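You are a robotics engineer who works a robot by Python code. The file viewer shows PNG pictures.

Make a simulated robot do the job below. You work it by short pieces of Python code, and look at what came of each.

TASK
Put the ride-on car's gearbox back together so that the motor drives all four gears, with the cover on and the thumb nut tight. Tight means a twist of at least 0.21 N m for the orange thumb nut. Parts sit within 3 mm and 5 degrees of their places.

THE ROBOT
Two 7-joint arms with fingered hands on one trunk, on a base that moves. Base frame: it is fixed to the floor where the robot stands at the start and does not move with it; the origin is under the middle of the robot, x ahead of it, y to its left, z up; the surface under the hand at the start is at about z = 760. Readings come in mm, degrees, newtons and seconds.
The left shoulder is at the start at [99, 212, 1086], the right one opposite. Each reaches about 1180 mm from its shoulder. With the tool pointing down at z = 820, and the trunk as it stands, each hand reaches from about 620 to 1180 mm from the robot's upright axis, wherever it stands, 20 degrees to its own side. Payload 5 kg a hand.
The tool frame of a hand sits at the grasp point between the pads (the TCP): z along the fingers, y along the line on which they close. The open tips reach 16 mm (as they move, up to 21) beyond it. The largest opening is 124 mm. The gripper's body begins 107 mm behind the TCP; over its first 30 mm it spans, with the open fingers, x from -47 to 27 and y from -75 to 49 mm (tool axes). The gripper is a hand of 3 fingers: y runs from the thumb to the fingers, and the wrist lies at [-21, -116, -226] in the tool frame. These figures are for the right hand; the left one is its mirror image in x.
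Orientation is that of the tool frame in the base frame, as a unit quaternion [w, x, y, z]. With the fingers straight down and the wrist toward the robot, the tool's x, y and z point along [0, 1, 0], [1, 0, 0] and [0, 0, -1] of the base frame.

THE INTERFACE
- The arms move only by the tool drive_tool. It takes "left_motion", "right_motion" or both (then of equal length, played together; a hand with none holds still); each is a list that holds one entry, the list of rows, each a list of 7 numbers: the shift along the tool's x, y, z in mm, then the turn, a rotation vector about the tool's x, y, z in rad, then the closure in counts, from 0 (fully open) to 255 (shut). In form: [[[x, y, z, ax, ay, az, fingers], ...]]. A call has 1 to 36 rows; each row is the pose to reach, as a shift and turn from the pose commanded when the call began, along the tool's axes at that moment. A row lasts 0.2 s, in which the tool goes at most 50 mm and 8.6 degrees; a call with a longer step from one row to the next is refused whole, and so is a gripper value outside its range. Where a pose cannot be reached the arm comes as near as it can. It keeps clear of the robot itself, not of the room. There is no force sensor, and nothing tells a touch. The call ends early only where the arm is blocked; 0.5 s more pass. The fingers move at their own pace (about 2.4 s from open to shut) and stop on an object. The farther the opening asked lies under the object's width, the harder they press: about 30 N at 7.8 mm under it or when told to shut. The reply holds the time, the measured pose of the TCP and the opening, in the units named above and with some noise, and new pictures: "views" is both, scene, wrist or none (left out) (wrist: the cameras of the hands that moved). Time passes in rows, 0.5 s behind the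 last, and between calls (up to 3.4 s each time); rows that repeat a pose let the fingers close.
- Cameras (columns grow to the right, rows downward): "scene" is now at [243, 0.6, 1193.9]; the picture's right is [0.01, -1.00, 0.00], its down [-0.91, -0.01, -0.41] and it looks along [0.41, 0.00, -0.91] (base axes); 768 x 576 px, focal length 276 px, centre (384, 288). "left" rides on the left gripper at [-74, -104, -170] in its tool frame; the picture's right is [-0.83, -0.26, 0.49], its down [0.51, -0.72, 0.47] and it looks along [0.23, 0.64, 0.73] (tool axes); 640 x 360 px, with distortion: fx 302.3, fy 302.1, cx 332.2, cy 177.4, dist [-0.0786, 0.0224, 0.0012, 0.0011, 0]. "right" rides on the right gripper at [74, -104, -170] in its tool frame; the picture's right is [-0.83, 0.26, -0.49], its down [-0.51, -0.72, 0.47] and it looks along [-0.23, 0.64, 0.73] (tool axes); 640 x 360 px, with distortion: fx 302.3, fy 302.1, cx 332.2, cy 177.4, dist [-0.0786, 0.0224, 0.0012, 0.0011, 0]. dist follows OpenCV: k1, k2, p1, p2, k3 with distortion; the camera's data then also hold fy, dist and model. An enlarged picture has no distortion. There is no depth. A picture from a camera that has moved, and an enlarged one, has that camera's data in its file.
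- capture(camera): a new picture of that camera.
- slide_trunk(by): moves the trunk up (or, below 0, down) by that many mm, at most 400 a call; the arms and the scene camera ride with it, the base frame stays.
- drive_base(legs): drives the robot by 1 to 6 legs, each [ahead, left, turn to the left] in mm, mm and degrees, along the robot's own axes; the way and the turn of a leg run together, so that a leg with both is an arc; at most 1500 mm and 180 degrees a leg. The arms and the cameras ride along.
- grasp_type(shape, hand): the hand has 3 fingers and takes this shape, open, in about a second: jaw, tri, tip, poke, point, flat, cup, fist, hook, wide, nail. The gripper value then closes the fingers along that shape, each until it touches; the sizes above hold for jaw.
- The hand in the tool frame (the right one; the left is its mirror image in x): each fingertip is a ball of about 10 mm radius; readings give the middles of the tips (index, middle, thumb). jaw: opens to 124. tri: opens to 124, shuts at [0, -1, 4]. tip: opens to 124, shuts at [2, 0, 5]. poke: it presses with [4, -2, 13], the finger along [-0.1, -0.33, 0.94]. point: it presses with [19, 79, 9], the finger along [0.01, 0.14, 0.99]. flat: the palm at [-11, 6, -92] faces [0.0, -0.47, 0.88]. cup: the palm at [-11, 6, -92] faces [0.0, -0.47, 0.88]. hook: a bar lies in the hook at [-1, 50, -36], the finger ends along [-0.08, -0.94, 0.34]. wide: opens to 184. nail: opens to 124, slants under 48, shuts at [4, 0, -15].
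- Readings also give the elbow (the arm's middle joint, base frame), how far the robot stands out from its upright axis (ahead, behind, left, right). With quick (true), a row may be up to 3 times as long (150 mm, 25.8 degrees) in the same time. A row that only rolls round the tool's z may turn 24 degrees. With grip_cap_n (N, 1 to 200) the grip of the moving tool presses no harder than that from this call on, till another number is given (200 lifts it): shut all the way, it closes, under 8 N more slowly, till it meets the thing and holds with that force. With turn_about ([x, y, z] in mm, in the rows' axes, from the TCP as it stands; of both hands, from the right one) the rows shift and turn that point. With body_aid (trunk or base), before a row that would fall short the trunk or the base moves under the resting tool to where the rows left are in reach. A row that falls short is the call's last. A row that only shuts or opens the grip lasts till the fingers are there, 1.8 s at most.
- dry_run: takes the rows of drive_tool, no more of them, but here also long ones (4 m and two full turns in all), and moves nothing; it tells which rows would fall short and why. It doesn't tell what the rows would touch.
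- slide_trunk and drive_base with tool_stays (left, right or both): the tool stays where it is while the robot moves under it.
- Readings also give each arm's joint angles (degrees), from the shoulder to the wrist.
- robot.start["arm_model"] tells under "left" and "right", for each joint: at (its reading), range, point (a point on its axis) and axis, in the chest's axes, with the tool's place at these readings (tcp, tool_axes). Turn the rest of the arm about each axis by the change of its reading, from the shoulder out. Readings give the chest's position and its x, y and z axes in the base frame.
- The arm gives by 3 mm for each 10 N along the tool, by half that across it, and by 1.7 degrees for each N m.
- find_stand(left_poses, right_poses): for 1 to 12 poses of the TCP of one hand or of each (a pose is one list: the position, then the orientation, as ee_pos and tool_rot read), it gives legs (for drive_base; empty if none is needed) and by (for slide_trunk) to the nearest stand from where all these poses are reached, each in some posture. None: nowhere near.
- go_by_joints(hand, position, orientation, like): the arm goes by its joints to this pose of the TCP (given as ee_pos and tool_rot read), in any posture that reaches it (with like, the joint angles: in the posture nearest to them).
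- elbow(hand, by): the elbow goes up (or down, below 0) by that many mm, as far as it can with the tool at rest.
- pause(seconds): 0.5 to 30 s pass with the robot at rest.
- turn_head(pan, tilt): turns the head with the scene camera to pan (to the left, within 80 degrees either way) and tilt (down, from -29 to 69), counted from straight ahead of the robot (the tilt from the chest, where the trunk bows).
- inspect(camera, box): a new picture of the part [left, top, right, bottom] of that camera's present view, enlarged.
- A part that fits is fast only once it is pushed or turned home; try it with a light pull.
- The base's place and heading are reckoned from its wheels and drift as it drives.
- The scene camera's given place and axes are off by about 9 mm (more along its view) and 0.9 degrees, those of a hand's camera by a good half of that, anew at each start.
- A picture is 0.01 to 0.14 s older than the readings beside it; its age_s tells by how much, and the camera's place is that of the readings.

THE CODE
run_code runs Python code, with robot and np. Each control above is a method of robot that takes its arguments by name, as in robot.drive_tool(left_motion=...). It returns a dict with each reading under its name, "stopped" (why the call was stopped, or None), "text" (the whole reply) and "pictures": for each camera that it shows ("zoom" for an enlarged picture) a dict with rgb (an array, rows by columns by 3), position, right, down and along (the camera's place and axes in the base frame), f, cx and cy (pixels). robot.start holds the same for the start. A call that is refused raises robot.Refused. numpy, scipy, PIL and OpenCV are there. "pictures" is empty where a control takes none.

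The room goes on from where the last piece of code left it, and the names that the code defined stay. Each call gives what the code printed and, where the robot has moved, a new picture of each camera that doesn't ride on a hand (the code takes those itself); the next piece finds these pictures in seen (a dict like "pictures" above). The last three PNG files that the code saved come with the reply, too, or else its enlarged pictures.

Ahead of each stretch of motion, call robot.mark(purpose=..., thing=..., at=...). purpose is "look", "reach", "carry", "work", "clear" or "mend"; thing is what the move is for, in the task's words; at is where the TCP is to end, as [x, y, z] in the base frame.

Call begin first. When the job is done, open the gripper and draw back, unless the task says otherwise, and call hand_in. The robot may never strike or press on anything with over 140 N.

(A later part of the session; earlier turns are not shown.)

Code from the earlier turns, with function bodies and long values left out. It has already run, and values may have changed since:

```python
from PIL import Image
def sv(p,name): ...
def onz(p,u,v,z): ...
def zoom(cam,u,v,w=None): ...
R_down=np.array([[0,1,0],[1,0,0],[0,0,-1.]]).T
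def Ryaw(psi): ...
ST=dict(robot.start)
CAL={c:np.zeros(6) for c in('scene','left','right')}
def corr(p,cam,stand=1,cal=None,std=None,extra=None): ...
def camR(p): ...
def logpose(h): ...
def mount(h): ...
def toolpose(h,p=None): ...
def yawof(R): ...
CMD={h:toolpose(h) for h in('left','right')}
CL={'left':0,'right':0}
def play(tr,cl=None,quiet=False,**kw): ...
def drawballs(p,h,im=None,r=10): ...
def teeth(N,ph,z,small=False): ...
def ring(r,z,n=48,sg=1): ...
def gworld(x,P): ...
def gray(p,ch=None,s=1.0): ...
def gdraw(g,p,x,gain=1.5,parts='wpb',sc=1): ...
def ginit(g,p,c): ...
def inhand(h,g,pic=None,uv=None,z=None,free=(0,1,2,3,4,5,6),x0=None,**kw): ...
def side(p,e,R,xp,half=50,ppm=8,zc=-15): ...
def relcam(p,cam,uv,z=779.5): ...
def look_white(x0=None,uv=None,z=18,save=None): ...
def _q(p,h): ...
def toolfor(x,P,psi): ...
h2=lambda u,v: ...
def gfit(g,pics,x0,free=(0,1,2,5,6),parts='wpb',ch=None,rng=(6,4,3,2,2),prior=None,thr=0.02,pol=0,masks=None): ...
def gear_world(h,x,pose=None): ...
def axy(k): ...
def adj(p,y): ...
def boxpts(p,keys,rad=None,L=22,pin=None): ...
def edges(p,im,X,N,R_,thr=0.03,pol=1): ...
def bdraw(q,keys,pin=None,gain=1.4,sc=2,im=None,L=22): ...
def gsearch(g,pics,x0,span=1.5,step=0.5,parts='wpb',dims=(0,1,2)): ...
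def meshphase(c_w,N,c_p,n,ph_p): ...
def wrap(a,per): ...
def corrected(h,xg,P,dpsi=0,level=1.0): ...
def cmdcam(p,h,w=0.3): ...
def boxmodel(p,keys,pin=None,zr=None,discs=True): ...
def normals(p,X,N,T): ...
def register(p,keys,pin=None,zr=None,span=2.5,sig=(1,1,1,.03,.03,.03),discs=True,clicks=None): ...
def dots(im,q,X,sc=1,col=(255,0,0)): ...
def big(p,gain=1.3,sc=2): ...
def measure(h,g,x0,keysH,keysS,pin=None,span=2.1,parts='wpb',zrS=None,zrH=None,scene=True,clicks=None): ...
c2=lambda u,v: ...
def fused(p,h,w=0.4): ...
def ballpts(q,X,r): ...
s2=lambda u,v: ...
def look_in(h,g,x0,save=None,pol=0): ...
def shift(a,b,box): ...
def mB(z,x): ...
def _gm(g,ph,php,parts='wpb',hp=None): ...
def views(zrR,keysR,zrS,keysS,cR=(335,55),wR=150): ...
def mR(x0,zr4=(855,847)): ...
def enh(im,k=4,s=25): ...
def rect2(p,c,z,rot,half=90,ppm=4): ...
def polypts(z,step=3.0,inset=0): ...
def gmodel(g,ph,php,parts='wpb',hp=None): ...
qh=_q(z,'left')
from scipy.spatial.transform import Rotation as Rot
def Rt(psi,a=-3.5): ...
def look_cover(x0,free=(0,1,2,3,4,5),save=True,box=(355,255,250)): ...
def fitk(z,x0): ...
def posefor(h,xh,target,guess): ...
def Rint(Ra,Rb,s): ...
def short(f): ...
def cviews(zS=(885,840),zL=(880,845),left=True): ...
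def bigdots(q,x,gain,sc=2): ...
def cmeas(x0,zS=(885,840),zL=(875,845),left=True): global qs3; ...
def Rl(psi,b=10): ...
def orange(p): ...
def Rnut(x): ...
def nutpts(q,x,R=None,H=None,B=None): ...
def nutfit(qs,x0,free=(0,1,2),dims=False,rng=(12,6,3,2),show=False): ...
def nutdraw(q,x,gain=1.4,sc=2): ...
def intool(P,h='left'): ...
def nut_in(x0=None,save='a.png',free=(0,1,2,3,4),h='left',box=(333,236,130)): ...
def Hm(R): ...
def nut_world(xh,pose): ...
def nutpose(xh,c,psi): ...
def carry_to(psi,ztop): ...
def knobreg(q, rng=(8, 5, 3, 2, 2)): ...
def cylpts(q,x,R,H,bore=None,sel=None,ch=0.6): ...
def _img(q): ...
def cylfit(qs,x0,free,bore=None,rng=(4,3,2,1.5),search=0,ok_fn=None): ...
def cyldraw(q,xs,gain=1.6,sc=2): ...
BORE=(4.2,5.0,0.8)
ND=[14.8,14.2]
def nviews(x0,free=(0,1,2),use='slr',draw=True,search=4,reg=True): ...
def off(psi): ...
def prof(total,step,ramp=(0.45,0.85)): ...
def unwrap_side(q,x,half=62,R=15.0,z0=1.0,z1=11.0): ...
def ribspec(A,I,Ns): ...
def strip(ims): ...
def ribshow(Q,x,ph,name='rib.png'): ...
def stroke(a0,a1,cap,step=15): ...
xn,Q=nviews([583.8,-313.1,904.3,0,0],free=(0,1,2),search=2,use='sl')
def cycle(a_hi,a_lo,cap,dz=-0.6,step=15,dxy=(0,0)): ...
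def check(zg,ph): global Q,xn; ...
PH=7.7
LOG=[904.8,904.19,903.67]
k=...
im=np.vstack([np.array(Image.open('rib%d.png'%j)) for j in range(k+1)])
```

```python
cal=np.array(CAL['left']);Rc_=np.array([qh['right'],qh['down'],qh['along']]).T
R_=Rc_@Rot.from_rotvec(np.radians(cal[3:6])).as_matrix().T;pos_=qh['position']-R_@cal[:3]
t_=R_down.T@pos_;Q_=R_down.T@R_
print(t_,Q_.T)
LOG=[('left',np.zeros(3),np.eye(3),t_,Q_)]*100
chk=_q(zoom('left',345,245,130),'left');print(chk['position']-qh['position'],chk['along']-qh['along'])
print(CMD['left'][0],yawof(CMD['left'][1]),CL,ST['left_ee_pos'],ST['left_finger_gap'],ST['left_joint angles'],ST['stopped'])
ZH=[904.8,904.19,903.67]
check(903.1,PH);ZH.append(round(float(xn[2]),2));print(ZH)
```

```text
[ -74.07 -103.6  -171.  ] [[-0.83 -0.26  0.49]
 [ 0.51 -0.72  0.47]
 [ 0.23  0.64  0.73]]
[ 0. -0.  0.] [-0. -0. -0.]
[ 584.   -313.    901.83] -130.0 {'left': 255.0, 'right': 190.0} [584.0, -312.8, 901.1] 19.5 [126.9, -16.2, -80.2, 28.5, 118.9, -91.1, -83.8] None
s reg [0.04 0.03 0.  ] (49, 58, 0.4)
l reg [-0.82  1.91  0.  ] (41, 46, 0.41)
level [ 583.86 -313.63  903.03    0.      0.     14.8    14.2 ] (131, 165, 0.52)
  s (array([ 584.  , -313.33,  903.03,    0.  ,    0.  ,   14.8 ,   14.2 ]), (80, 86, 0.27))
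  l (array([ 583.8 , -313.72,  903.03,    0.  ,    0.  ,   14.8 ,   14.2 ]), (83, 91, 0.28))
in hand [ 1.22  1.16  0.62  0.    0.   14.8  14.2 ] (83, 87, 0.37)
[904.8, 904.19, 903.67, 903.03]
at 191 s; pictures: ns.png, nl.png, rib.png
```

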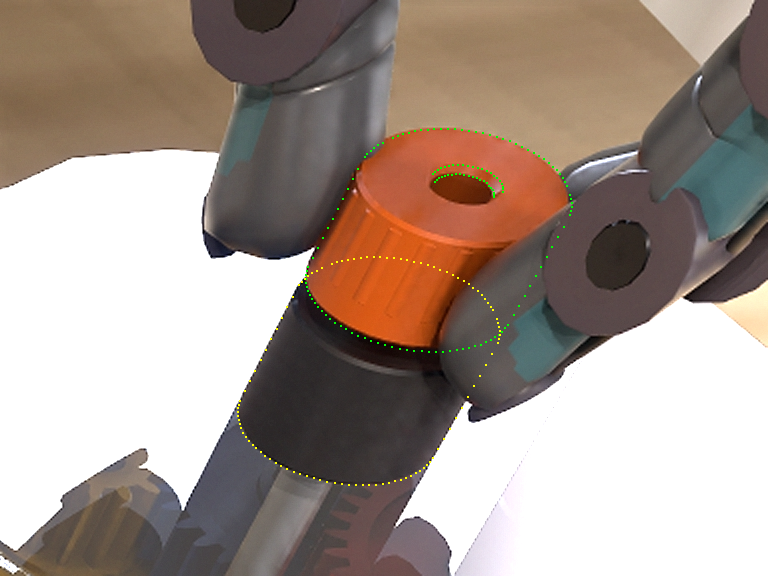

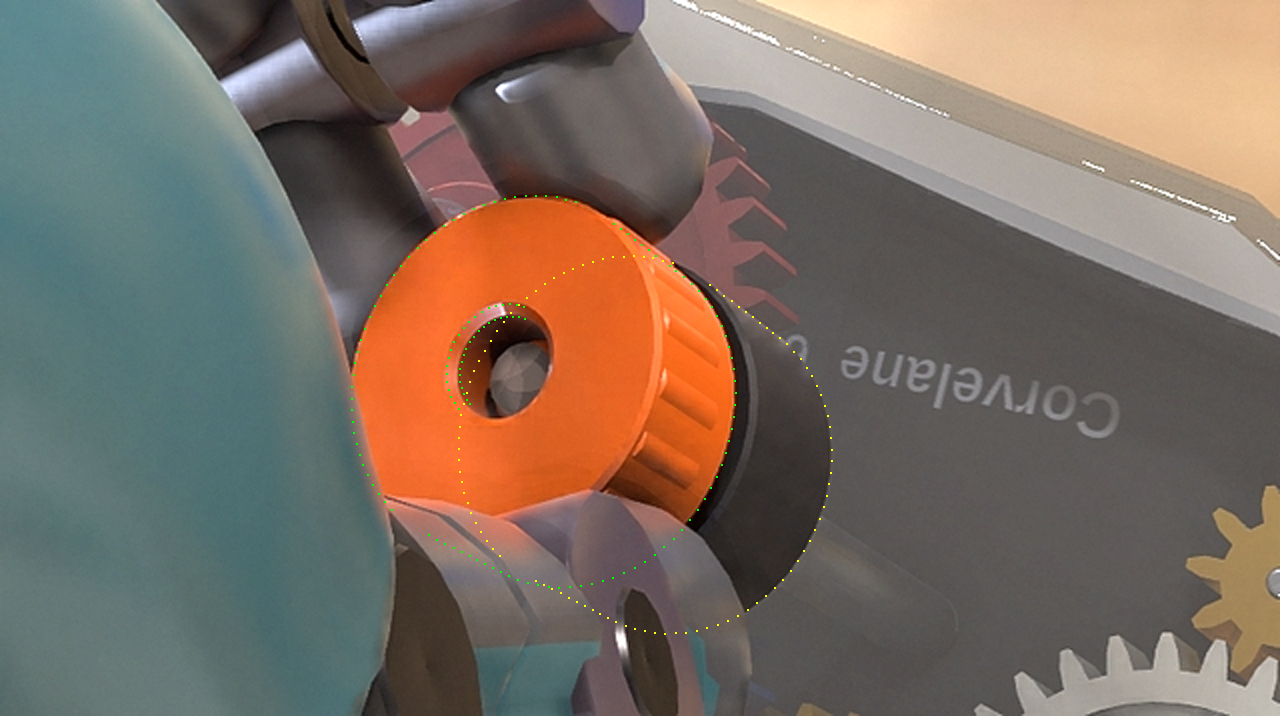

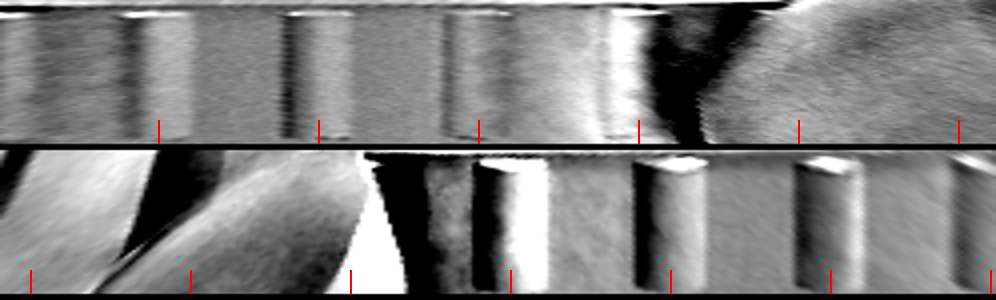

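```python
RB=[]
for k in range(3):
    r=cycle(35,-130,15,dz=-0.57)
    if r['stopped']: break
    check(ZH[-1]-0.57,PH);ZH.append(round(float(xn[2]),2))
    RB.append(np.array(Image.open('rib.png')))
    if ZH[-2]-ZH[-1]<0.3: break
print(ZH)
Image.fromarray(np.vstack(RB)).save('rib.png')
```

```text
left t 199.2 rows 25 at [ 584.9  -311.44  900.38] err [ 0.9   1.56 -0.88] yaw -130.00 tilt [-0.02 -0.26] gap 21.5 cl 255.0 
   tips [[-12.1, 20.2, 4.3], [12.2, 19.4, 4.3], [-1.3, -20.3, 2.8]] q [126.3, -16.5, -78.8, 28.0, 117.2, -91.7, -83.8] chest [-131.6, 1.6, 1094.6]
s reg [ 0.14 -0.45  0.  ] (51, 59, 0.33)
l reg [-0.25  2.77  0.  ] (39, 45, 0.44)
level [ 583.89 -313.6   902.42    0.      0.     14.8    14.2 ] (137, 167, 0.42)
  s (array([ 584.02, -313.38,  902.42,    0.  ,    0.  ,   14.8 ,   14.2 ]), (77, 85, 0.26))
  l (array([ 583.87, -313.66,  902.42,    0.  ,    0.  ,   14.8 ,   14.2 ]), (79, 90, 0.28))
in hand [ 2.35  1.9   1.48  0.    0.   14.8  14.2 ] (80, 87, 0.3)
left t 207.6 rows 25 at [ 583.52 -312.63  898.81] err [-0.48  0.37 -1.88] yaw -130.04 tilt [-0.45 -0.59] gap 21.7 cl 255.0 
   tips [[-11.3, 18.4, 3.8], [12.9, 16.7, 4.1], [0.6, -22.1, 2.8]] q [127.0, -16.4, -80.0, 27.9, 119.2, -91.6, -83.9] chest [-129.8, -0.4, 1091.6]
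s reg [-0.15  0.26  0.  ] (46, 61, 0.47)
l reg [0.05 2.28 0.  ] (42, 45, 0.31)
level [ 583.8  -313.66  901.93    0.      0.     14.8    14.2 ] (130, 156, 0.42)
  s (array([ 583.99, -313.37,  901.93,    0.  ,    0.  ,   14.8 ,   14.2 ]), (78, 83, 0.25))
  l (array([ 583.78, -313.71,  901.93,    0.  ,    0.  ,   14.8 ,   14.2 ]), (77, 83, 0.25))
in hand [ 0.44  1.67  1.38  0.    0.   14.8  14.2 ] (81, 90, 0.32)
left t 215.8 rows 25 at [ 585.05 -311.92  899.86] err [ 1.05  1.08 -0.26] yaw -130.16 tilt [-0.12 -0.28] gap 20.9 cl 255.0 
   tips [[-12.6, 18.3, 4.9], [13.2, 15.9, 3.6], [-0.6, -22.6, 3.5]] q [127.0, -17.1, -80.2, 26.9, 118.8, -91.8, -84.5] chest [-131.9, 1.2, 1093.5]
s reg [-0.11  0.26  0.  ] (46, 58, 0.43)
l reg [-0.13  0.73  0.  ] (40, 43, 0.41)
level [ 583.82 -313.48  901.41    0.      0.     14.8    14.2 ] (156, 175, 0.44)
  s (array([ 583.92, -313.37,  901.41,    0.  ,    0.  ,   14.8 ,   14.2 ]), (82, 88, 0.24))
  l (array([ 583.8 , -313.56,  901.41,    0.  ,    0.  ,   14.8 ,   14.2 ]), (85, 95, 0.27))
in hand [ 0.41  0.61  1.37  0.    0.   14.8  14.2 ] (91, 97, 0.3)
[904.8, 904.19, 903.67, 903.03, 902.42, 901.93, 901.41]
at 216 s; pictures: scene, ns.png, nl.png, rib.png
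```

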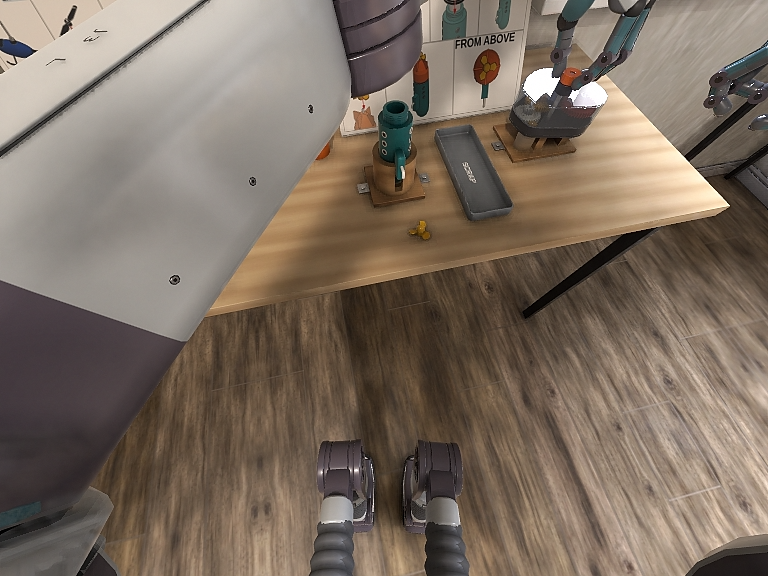

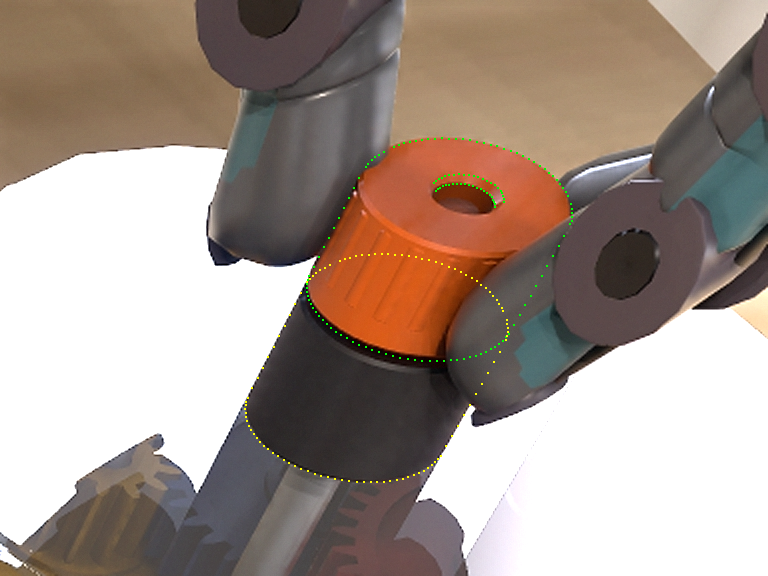

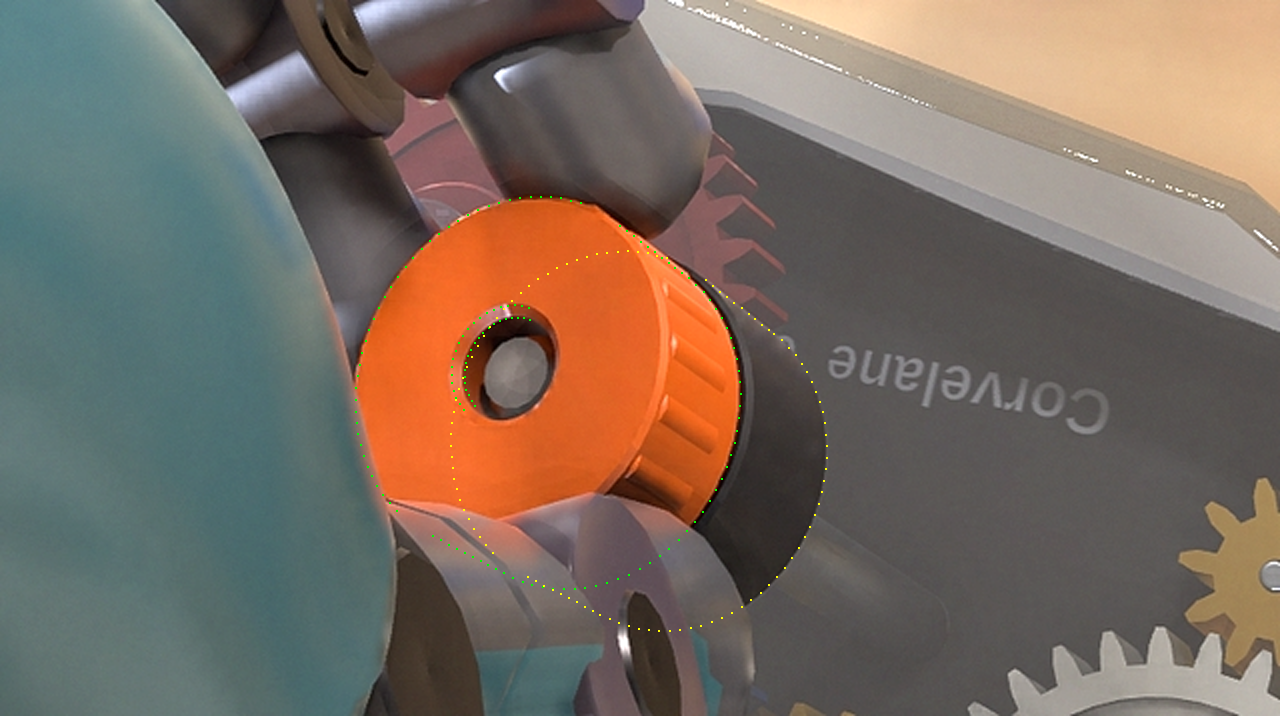

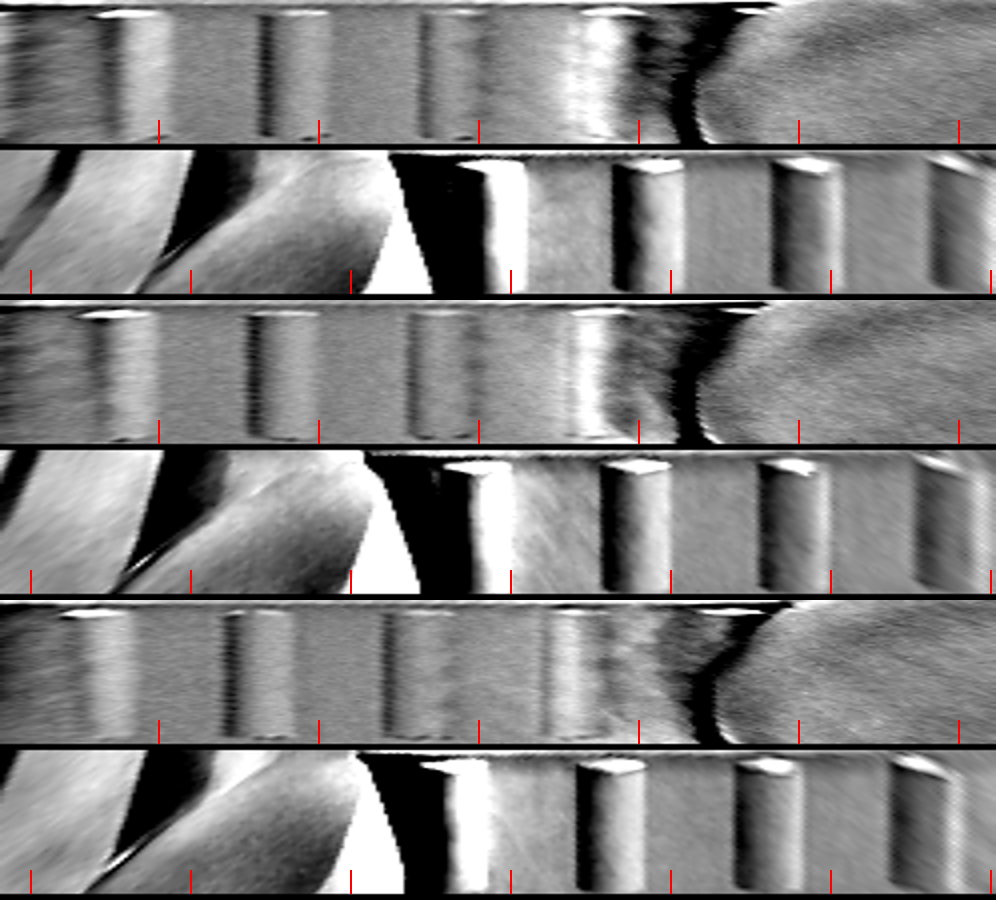

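```python
PH=0.3
r=cycle(35,-130,15,dz=-0.5)
check(ZH[-1]-0.5,PH-162.5);ZH.append(round(float(xn[2]),2));print(ZH)
zs=zoom('scene',566,82,46);Image.fromarray(np.array(big(zs,2.2,1))).save('ns.png')
```

```text
left t 223.6 rows 25 at [ 583.88 -313.48  898.56] err [-0.12 -0.48 -1.06] yaw -130.13 tilt [-0.06 -0.1 ] gap 19.5 cl 255.0 
   tips [[-12.9, 17.0, 5.0], [13.0, 17.5, 4.2], [0.1, -22.9, 2.9]] q [126.6, -16.8, -79.4, 27.6, 117.8, -91.8, -84.0] chest [-131.0, 0.9, 1094.6]
s reg [-0.18 -0.09  0.  ] (54, 68, 0.41)
l reg [-1.17  0.31  0.  ] (47, 52, 0.28)
level [ 583.86 -313.34  900.84    0.      0.     14.8    14.2 ] (145, 176, 0.46)
  s (array([ 583.89, -313.27,  900.84,    0.  ,    0.  ,   14.8 ,   14.2 ]), (91, 96, 0.3))
  l (array([ 583.67, -313.58,  900.84,    0.  ,    0.  ,   14.8 ,   14.2 ]), (87, 94, 0.43))
in hand [ 0.6   1.78 -0.32  0.    0.   14.8  14.2 ] (86, 97, 0.26)
[904.8, 904.19, 903.67, 903.03, 902.42, 901.93, 901.41, 900.84]
at 224 s; pictures: scene, nl.png, rib.png, ns.png
```

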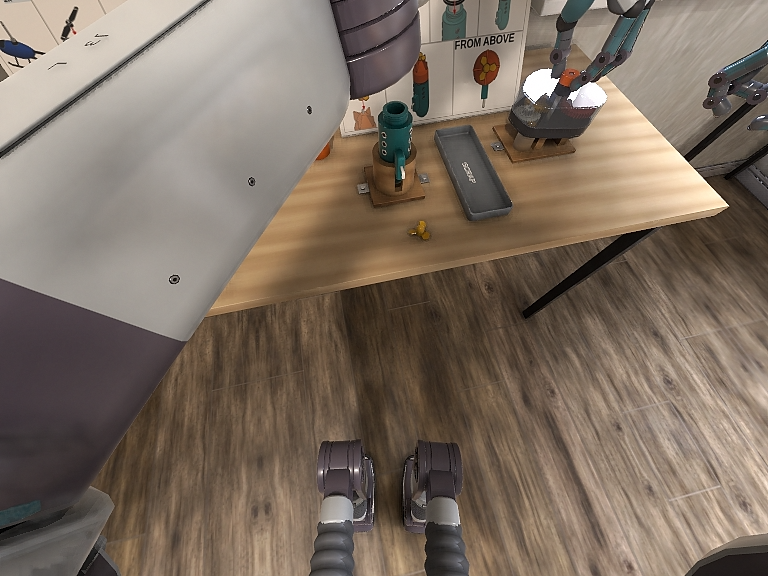

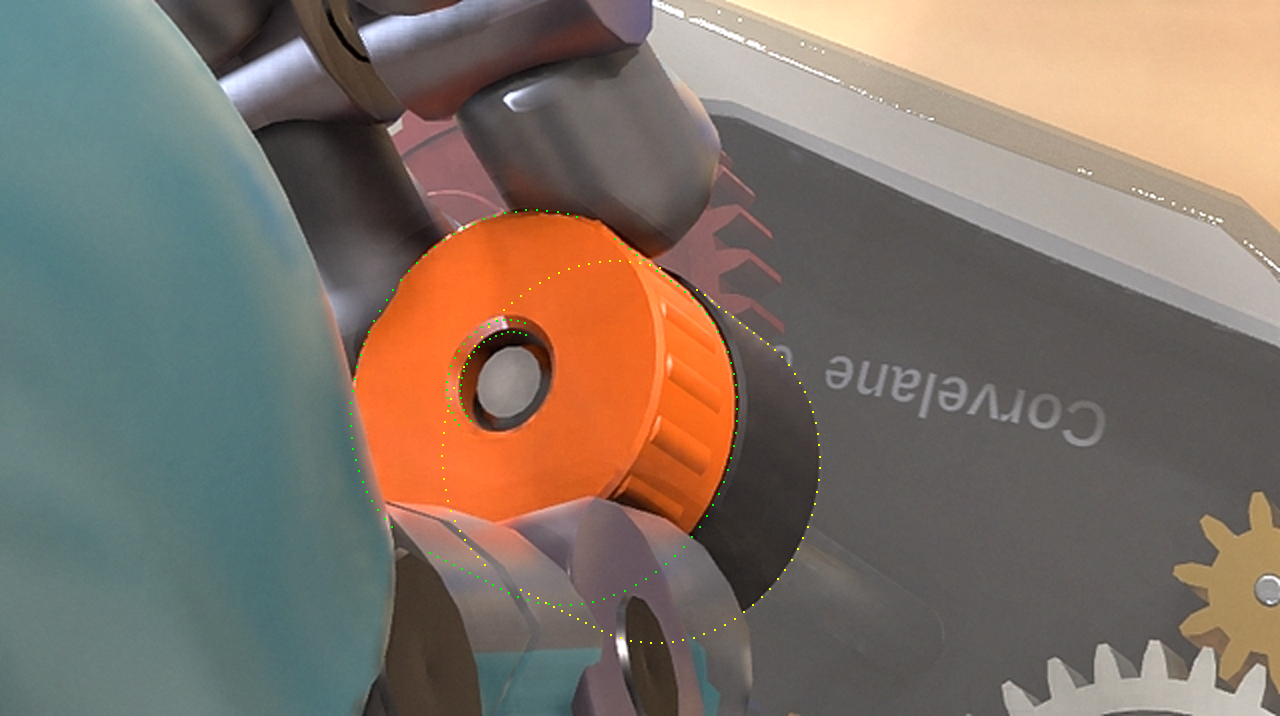

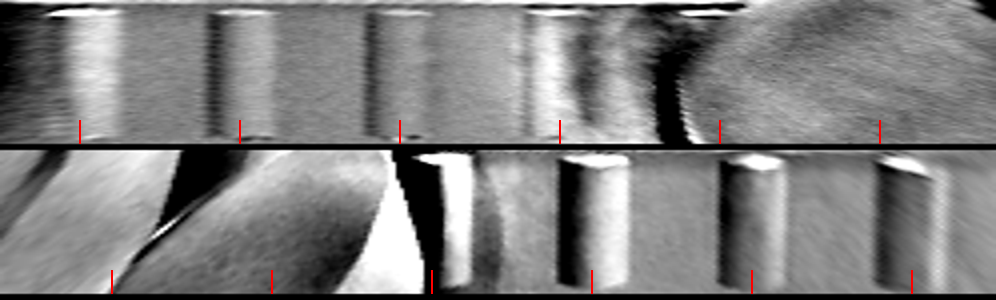

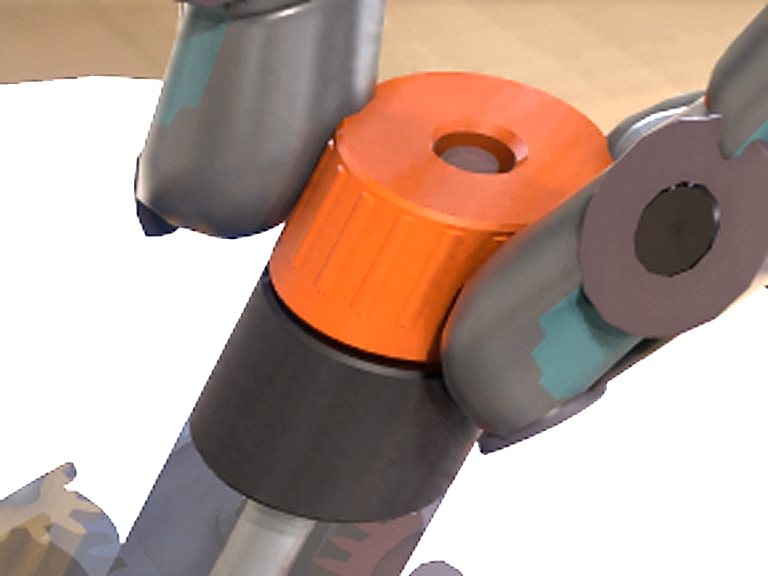

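```python
PH=18.1
r=cycle(35,-25,15,dz=-0.8)
check(ZH[-1]-0.2,PH-57.5);print(xn)
RB=[np.array(Image.open('rib.png'))]
```

```text
left t 230.3 rows 18 at [ 583.79 -312.49  899.32] err [-0.21  0.51  0.5 ] yaw -24.95 tilt [ 0.33 -0.05] gap 20.1 cl 255.0 
   tips [[-12.3, 17.8, 5.2], [12.1, 17.3, 5.1], [-1.7, -22.6, 4.2]] q [132.0, 0.3, -92.0, 78.6, 64.4, -68.1, 59.6] chest [-130.4, 1.7, 1092.8]
s reg [-0.03  0.31  0.  ] (58, 73, 0.45)
l reg [-1.53 -1.14  0.  ] (39, 44, 0.25)
level [ 583.69 -313.01  901.27    0.      0.     14.8    14.2 ] (120, 134, 0.32)
  s (array([ 583.47, -313.07,  901.27,    0.  ,    0.  ,   14.8 ,   14.2 ]), (34, 43, 0.48))
  l (array([ 583.69, -312.99,  901.27,    0.  ,    0.  ,   14.8 ,   14.2 ]), (88, 94, 0.29))
in hand [ 0.24  1.28  1.53  0.    0.   14.8  14.2 ] (77, 95, 0.33)
[ 583.69 -313.01  901.27    0.      0.     14.8    14.2 ]
at 230 s; pictures: scene, ns.png, nl.png, rib.png
```

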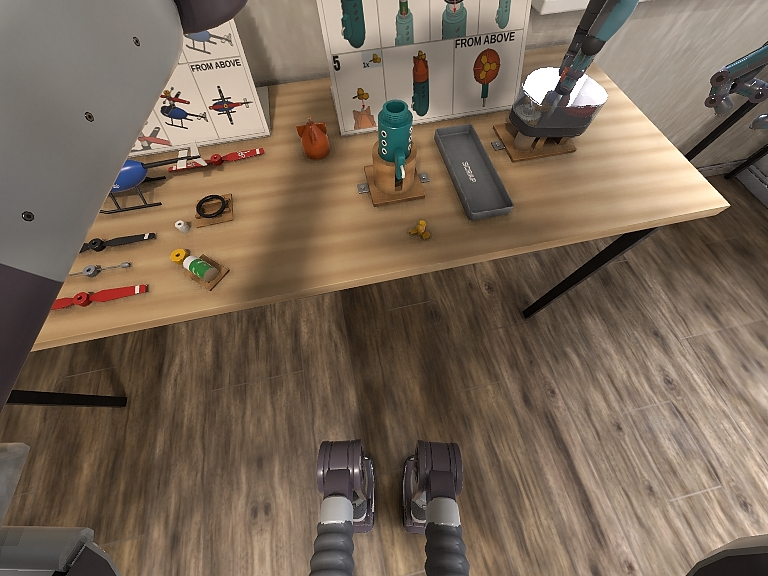

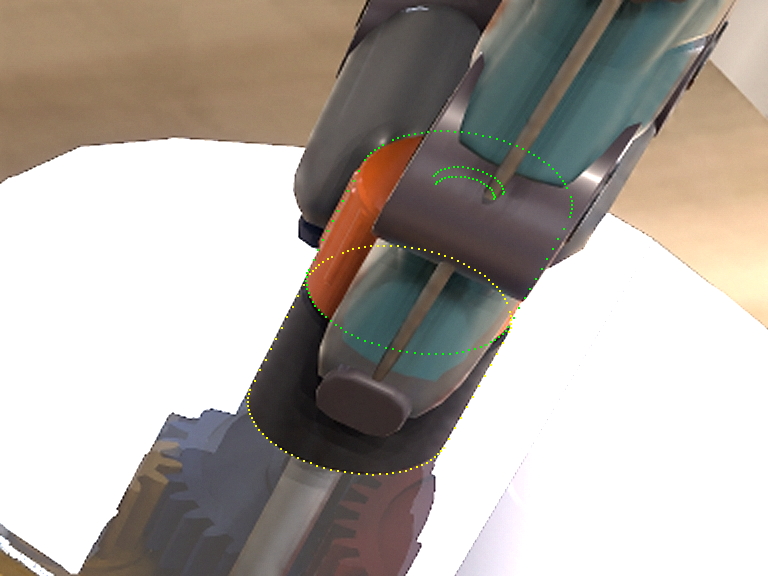

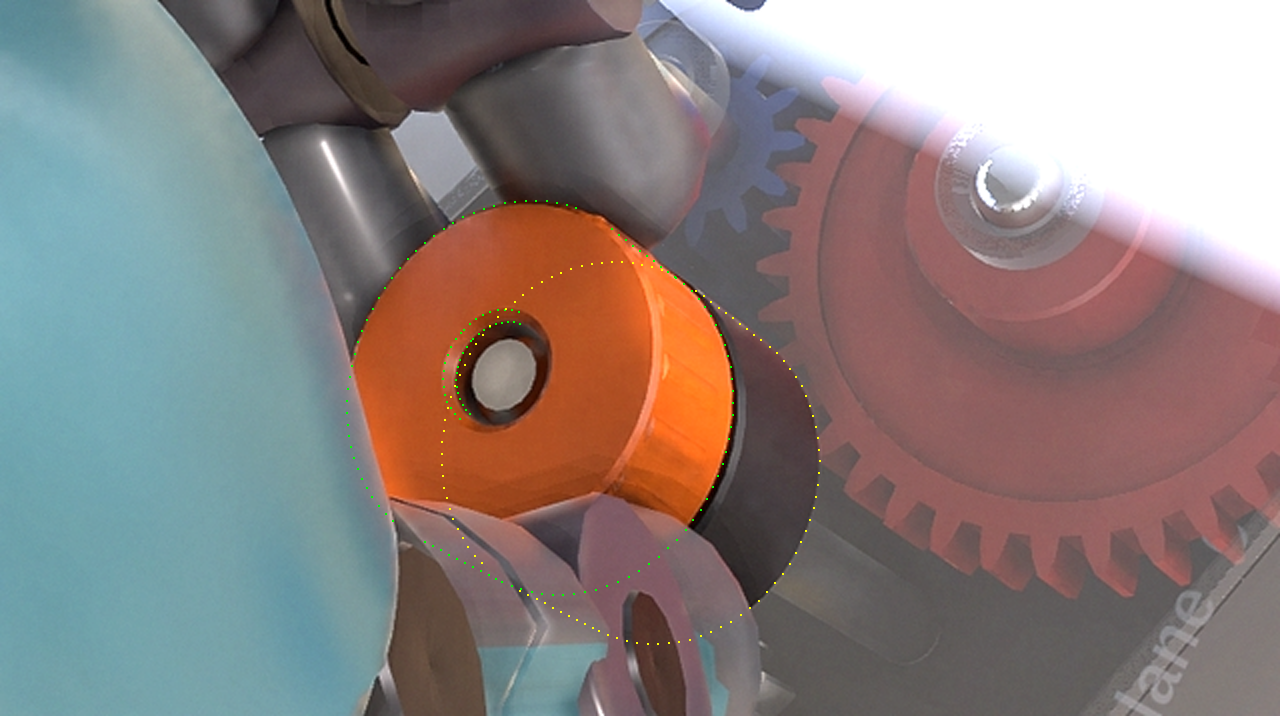

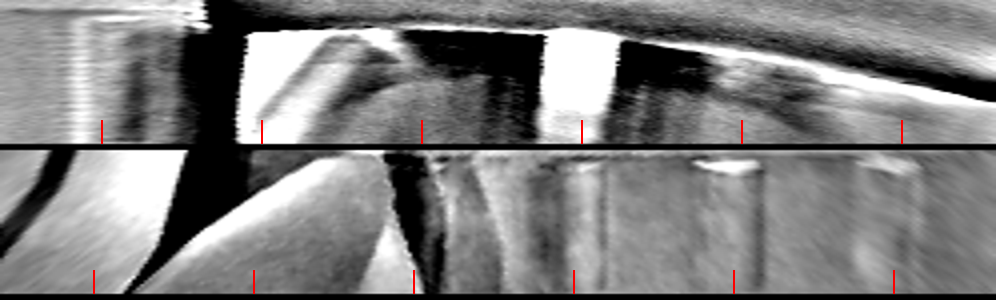

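```python
PH=(PH-58.1)%20
def turn(a1,cap=15,step=12,dz=0):
    P,R=CMD['left'];a0=yawof(R)
    angs=a0+prof(a1-a0,step,ramp=(0.55,)) if abs(a1-a0)>2*step else np.linspace(a0,a1,4)[1:]
    return play({'left':[(P,Ryaw(a)) for a in angs]},{'left':255},grip_cap_n=cap)
r=turn(-80)
check(900.5,PH-55);print(xn)
```

```text
left t 232.4 rows 6 at [ 584.74 -312.33  898.14] err [ 0.74  0.67 -0.68] yaw -79.89 tilt [ 0.01 -0.14] gap 21.2 cl 255.0 
   tips [[-13.0, 17.9, 4.6], [13.0, 17.8, 3.6], [0.2, -22.5, 3.4]] q [123.8, 0.8, -80.2, 65.9, 94.3, -62.2, -17.5] chest [-130.8, 0.3, 1094.5]
s reg [0.12 0.15 0.  ] (51, 59, 0.24)
l reg [-1.88 -0.13  0.  ] (44, 49, 0.48)
level [ 584.19 -313.25  900.35    0.      0.     14.8    14.2 ] (199, 217, 0.45)
  s (array([ 584.22, -313.21,  900.35,    0.  ,    0.  ,   14.8 ,   14.2 ]), (107, 109, 0.46))
  l (array([ 584.14, -313.29,  900.35,    0.  ,    0.  ,   14.8 ,   14.2 ]), (93, 101, 0.25))
in hand [ 0.36  1.55  1.7   0.    0.   14.8  14.2 ] (96, 105, 0.31)
[ 584.19 -313.25  900.35    0.      0.     14.8    14.2 ]
at 232 s; pictures: scene, ns.png, nl.png, rib.png
```

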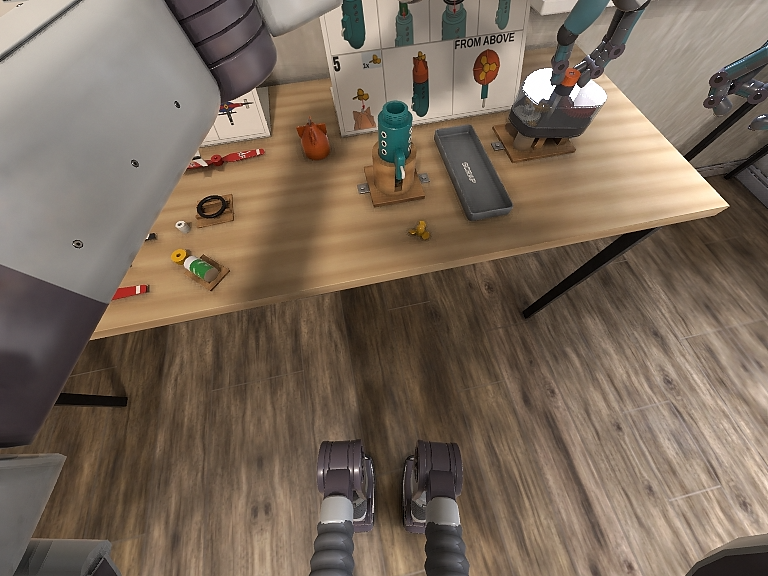

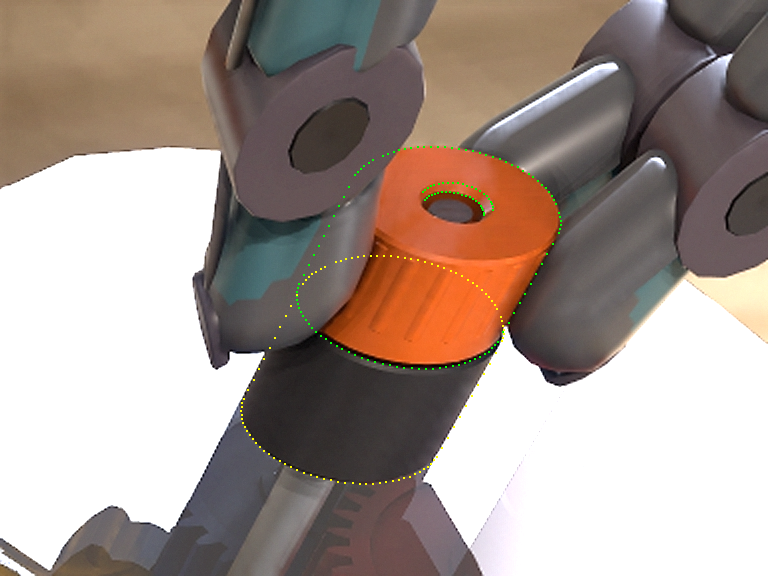

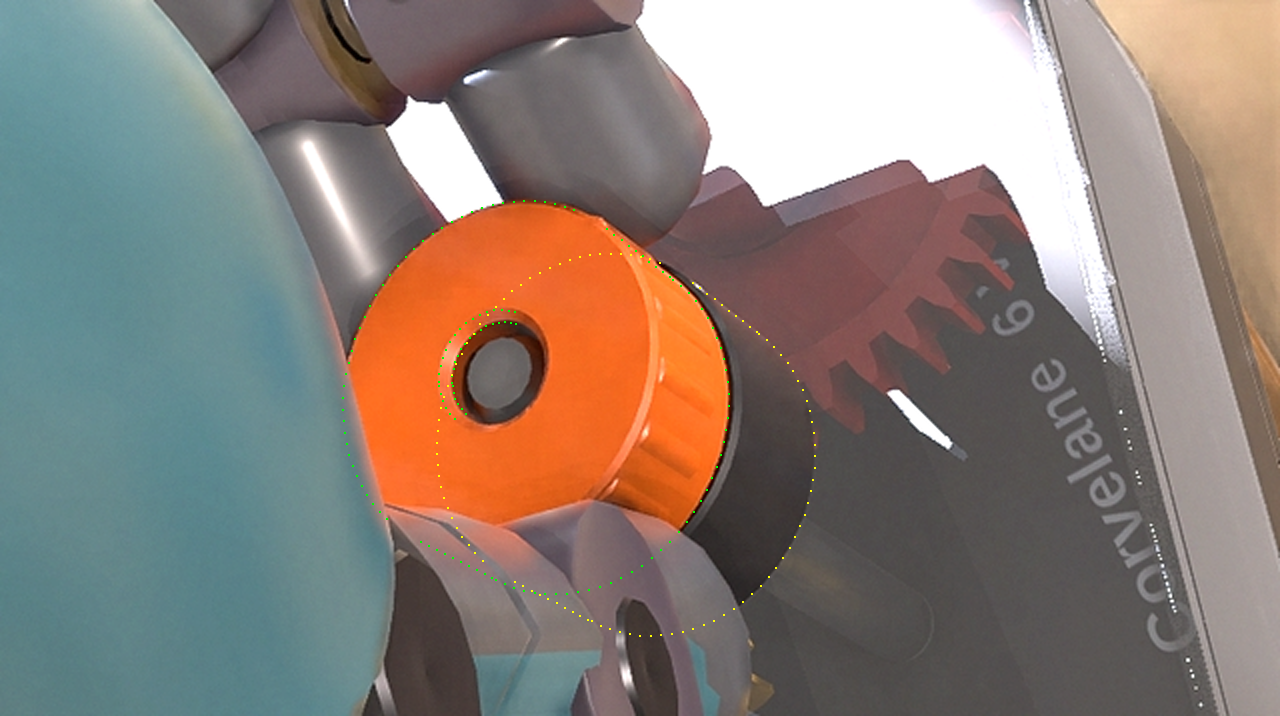

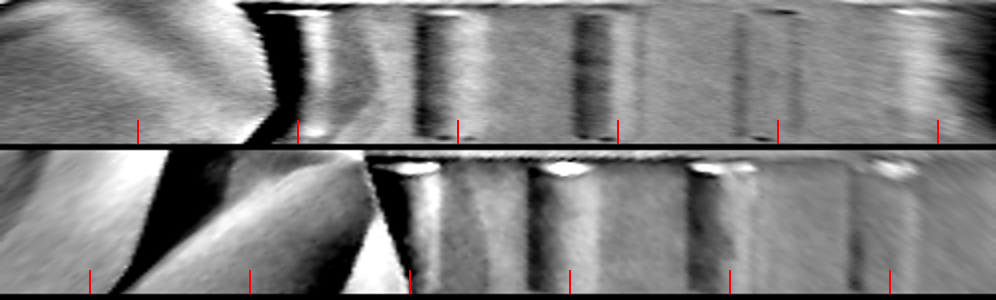

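```python
PH=(PH-55.8)%20
r=turn(-130)
check(900.3,PH-50);print(xn)
```

```text
left t 234.1 rows 6 at [ 585.97 -312.49  900.04] err [1.97 0.51 1.22] yaw -129.96 tilt [-0.04 -0.6 ] gap 18.7 cl 255.0 
   tips [[-13.0, 16.8, 5.3], [14.0, 16.3, 3.3], [-3.8, -19.8, 3.7]] q [127.0, -16.1, -81.6, 28.5, 120.5, -90.6, -84.1] chest [-130.7, 1.1, 1094.9]
s reg [-0.12 -0.33  0.  ] (53, 60, 0.4)
l reg [-0.68  2.23  0.  ] (37, 42, 0.28)
level [ 583.88 -313.52  900.32    0.      0.     14.8    14.2 ] (130, 164, 0.55)
  s (array([ 583.94, -313.29,  900.32,    0.  ,    0.  ,   14.8 ,   14.2 ]), (77, 88, 0.41))
  l (array([ 583.83, -313.64,  900.32,    0.  ,    0.  ,   14.8 ,   14.2 ]), (69, 78, 0.33))
in hand [ 1.03  0.89  0.65  0.    0.   14.8  14.2 ] (70, 76, 0.31)
[ 583.88 -313.52  900.32    0.      0.     14.8    14.2 ]
at 234 s; pictures: scene, ns.png, nl.png, rib.png
```

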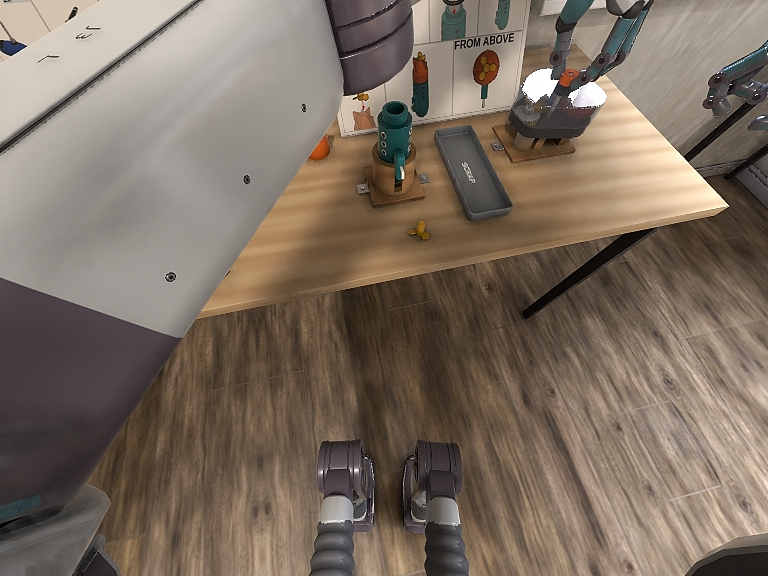

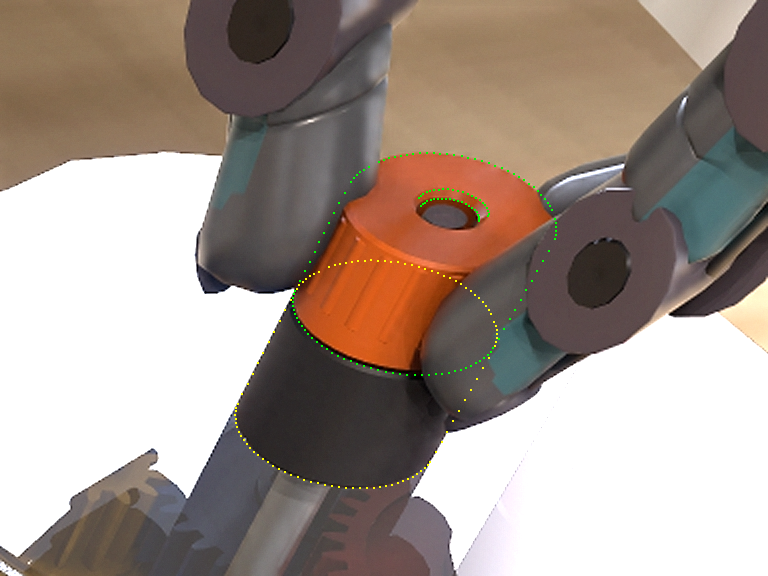

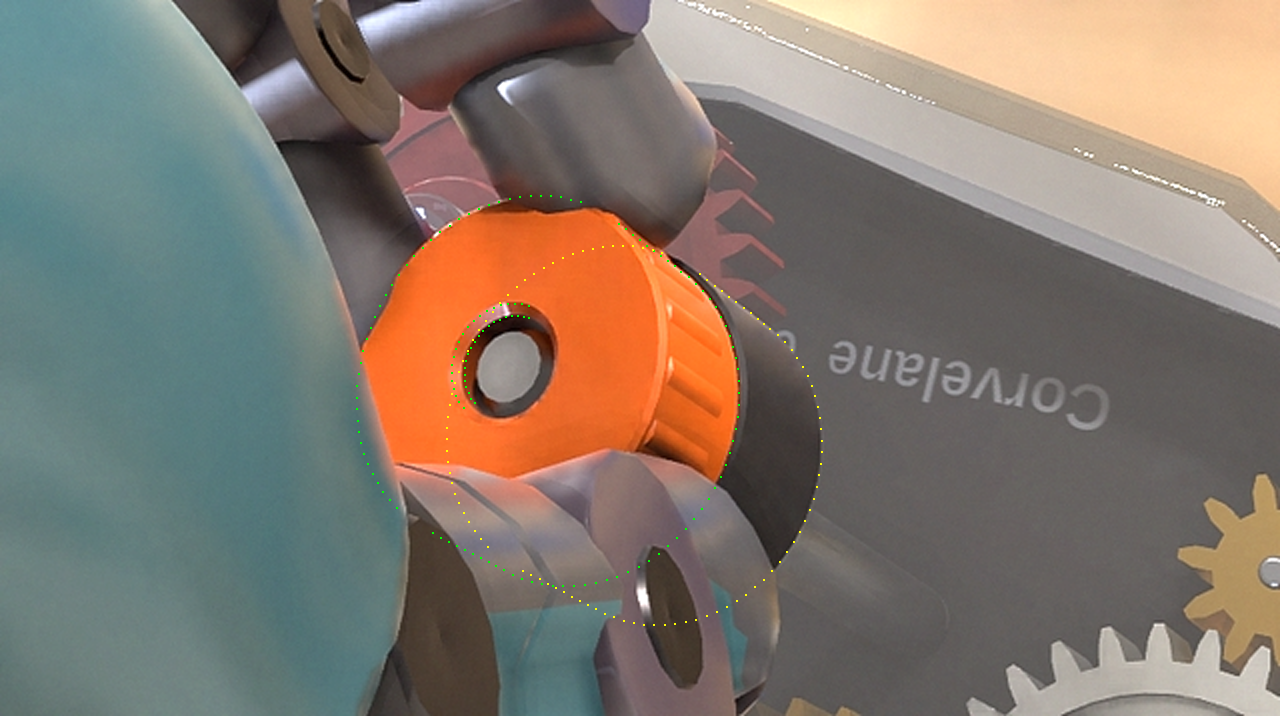

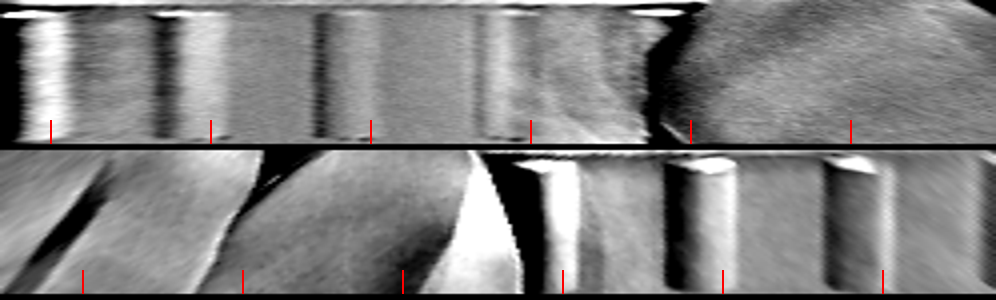

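```python
import cv2
PH=(PH-53)%20
def snap():
    return [robot.capture(camera='left')['pictures']['left'],zoom('left',480,190,300),zoom('left',350,243,150)]
A_l=snap();tipsA=ST['left_fingertips']
P,R=CMD['left']
r=play({'left':[(P,R)]},{'left':164})
B_l=snap()
sv(A_l[0],'a.png')
def yawdiff(pa,pb,zpl=790,dbg=None):
    ga=cv2.cvtColor(pa['rgb'],cv2.COLOR_RGB2GRAY);gb=cv2.cvtColor(pb['rgb'],cv2.COLOR_RGB2GRAY)
    gb=np.clip(gb*(ga.mean()/gb.mean()),0,255).astype(np.uint8)
    q=cmdcam(pa,'left')
    f=cv2.goodFeaturesToTrack(ga,400,0.003,6).reshape(-1,2)
    g,st,err=cv2.calcOpticalFlowPyrLK(ga,gb,f,None,winSize=(17,17),maxLevel=2)
    X=np.array([onz(q,u,v,zpl) for u,v in f]);ok=st.ravel()>0
    return f,g,X,ok,q
f,g,X,ok,q=yawdiff(A_l[0],B_l[0])
im=np.array(big(A_l[0],1.4,2)).copy()
for a,b in zip(f[ok],g[ok]): cv2.line(im,tuple((2*a).astype(int)),tuple((2*a+12*(b-a)).astype(int)),(0,255,0),1);cv2.circle(im,tuple((2*a).astype(int)),2,(255,0,0))
Image.fromarray(im).save('a.png')
check(900.3,PH);print(xn)
```

```text
left t 236.5 rows 1 at [ 585.37 -310.92  897.53] err [ 1.37  2.08 -1.29] yaw -129.94 tilt [-0.05 -0.11] gap 44.4 cl 164.0 
   tips [[-11.7, 31.0, 4.7], [12.8, 32.7, 4.9], [0.4, -33.0, 3.6]] q [127.1, -16.7, -81.7, 27.5, 120.2, -91.1, -84.4] chest [-131.1, 1.3, 1094.8]
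s reg [0.03 0.05 0.  ] (55, 66, 0.39)
l reg [-1.6   0.85  0.  ] (49, 60, 0.37)
level [ 583.81 -313.33  900.46    0.      0.     14.8    14.2 ] (187, 223, 0.54)
  s (array([ 583.77, -313.02,  900.46,    0.  ,    0.  ,   14.8 ,   14.2 ]), (109, 118, 0.38))
  l (array([ 583.81, -313.44,  900.46,    0.  ,    0.  ,   14.8 ,   14.2 ]), (109, 119, 0.28))
in hand [ 0.49  1.79  2.03  0.    0.   14.8  14.2 ] (108, 118, 0.29)
[ 583.81 -313.33  900.46    0.      0.     14.8    14.2 ]
at 236 s; pictures: scene, ns.png, nl.png, rib.png
```

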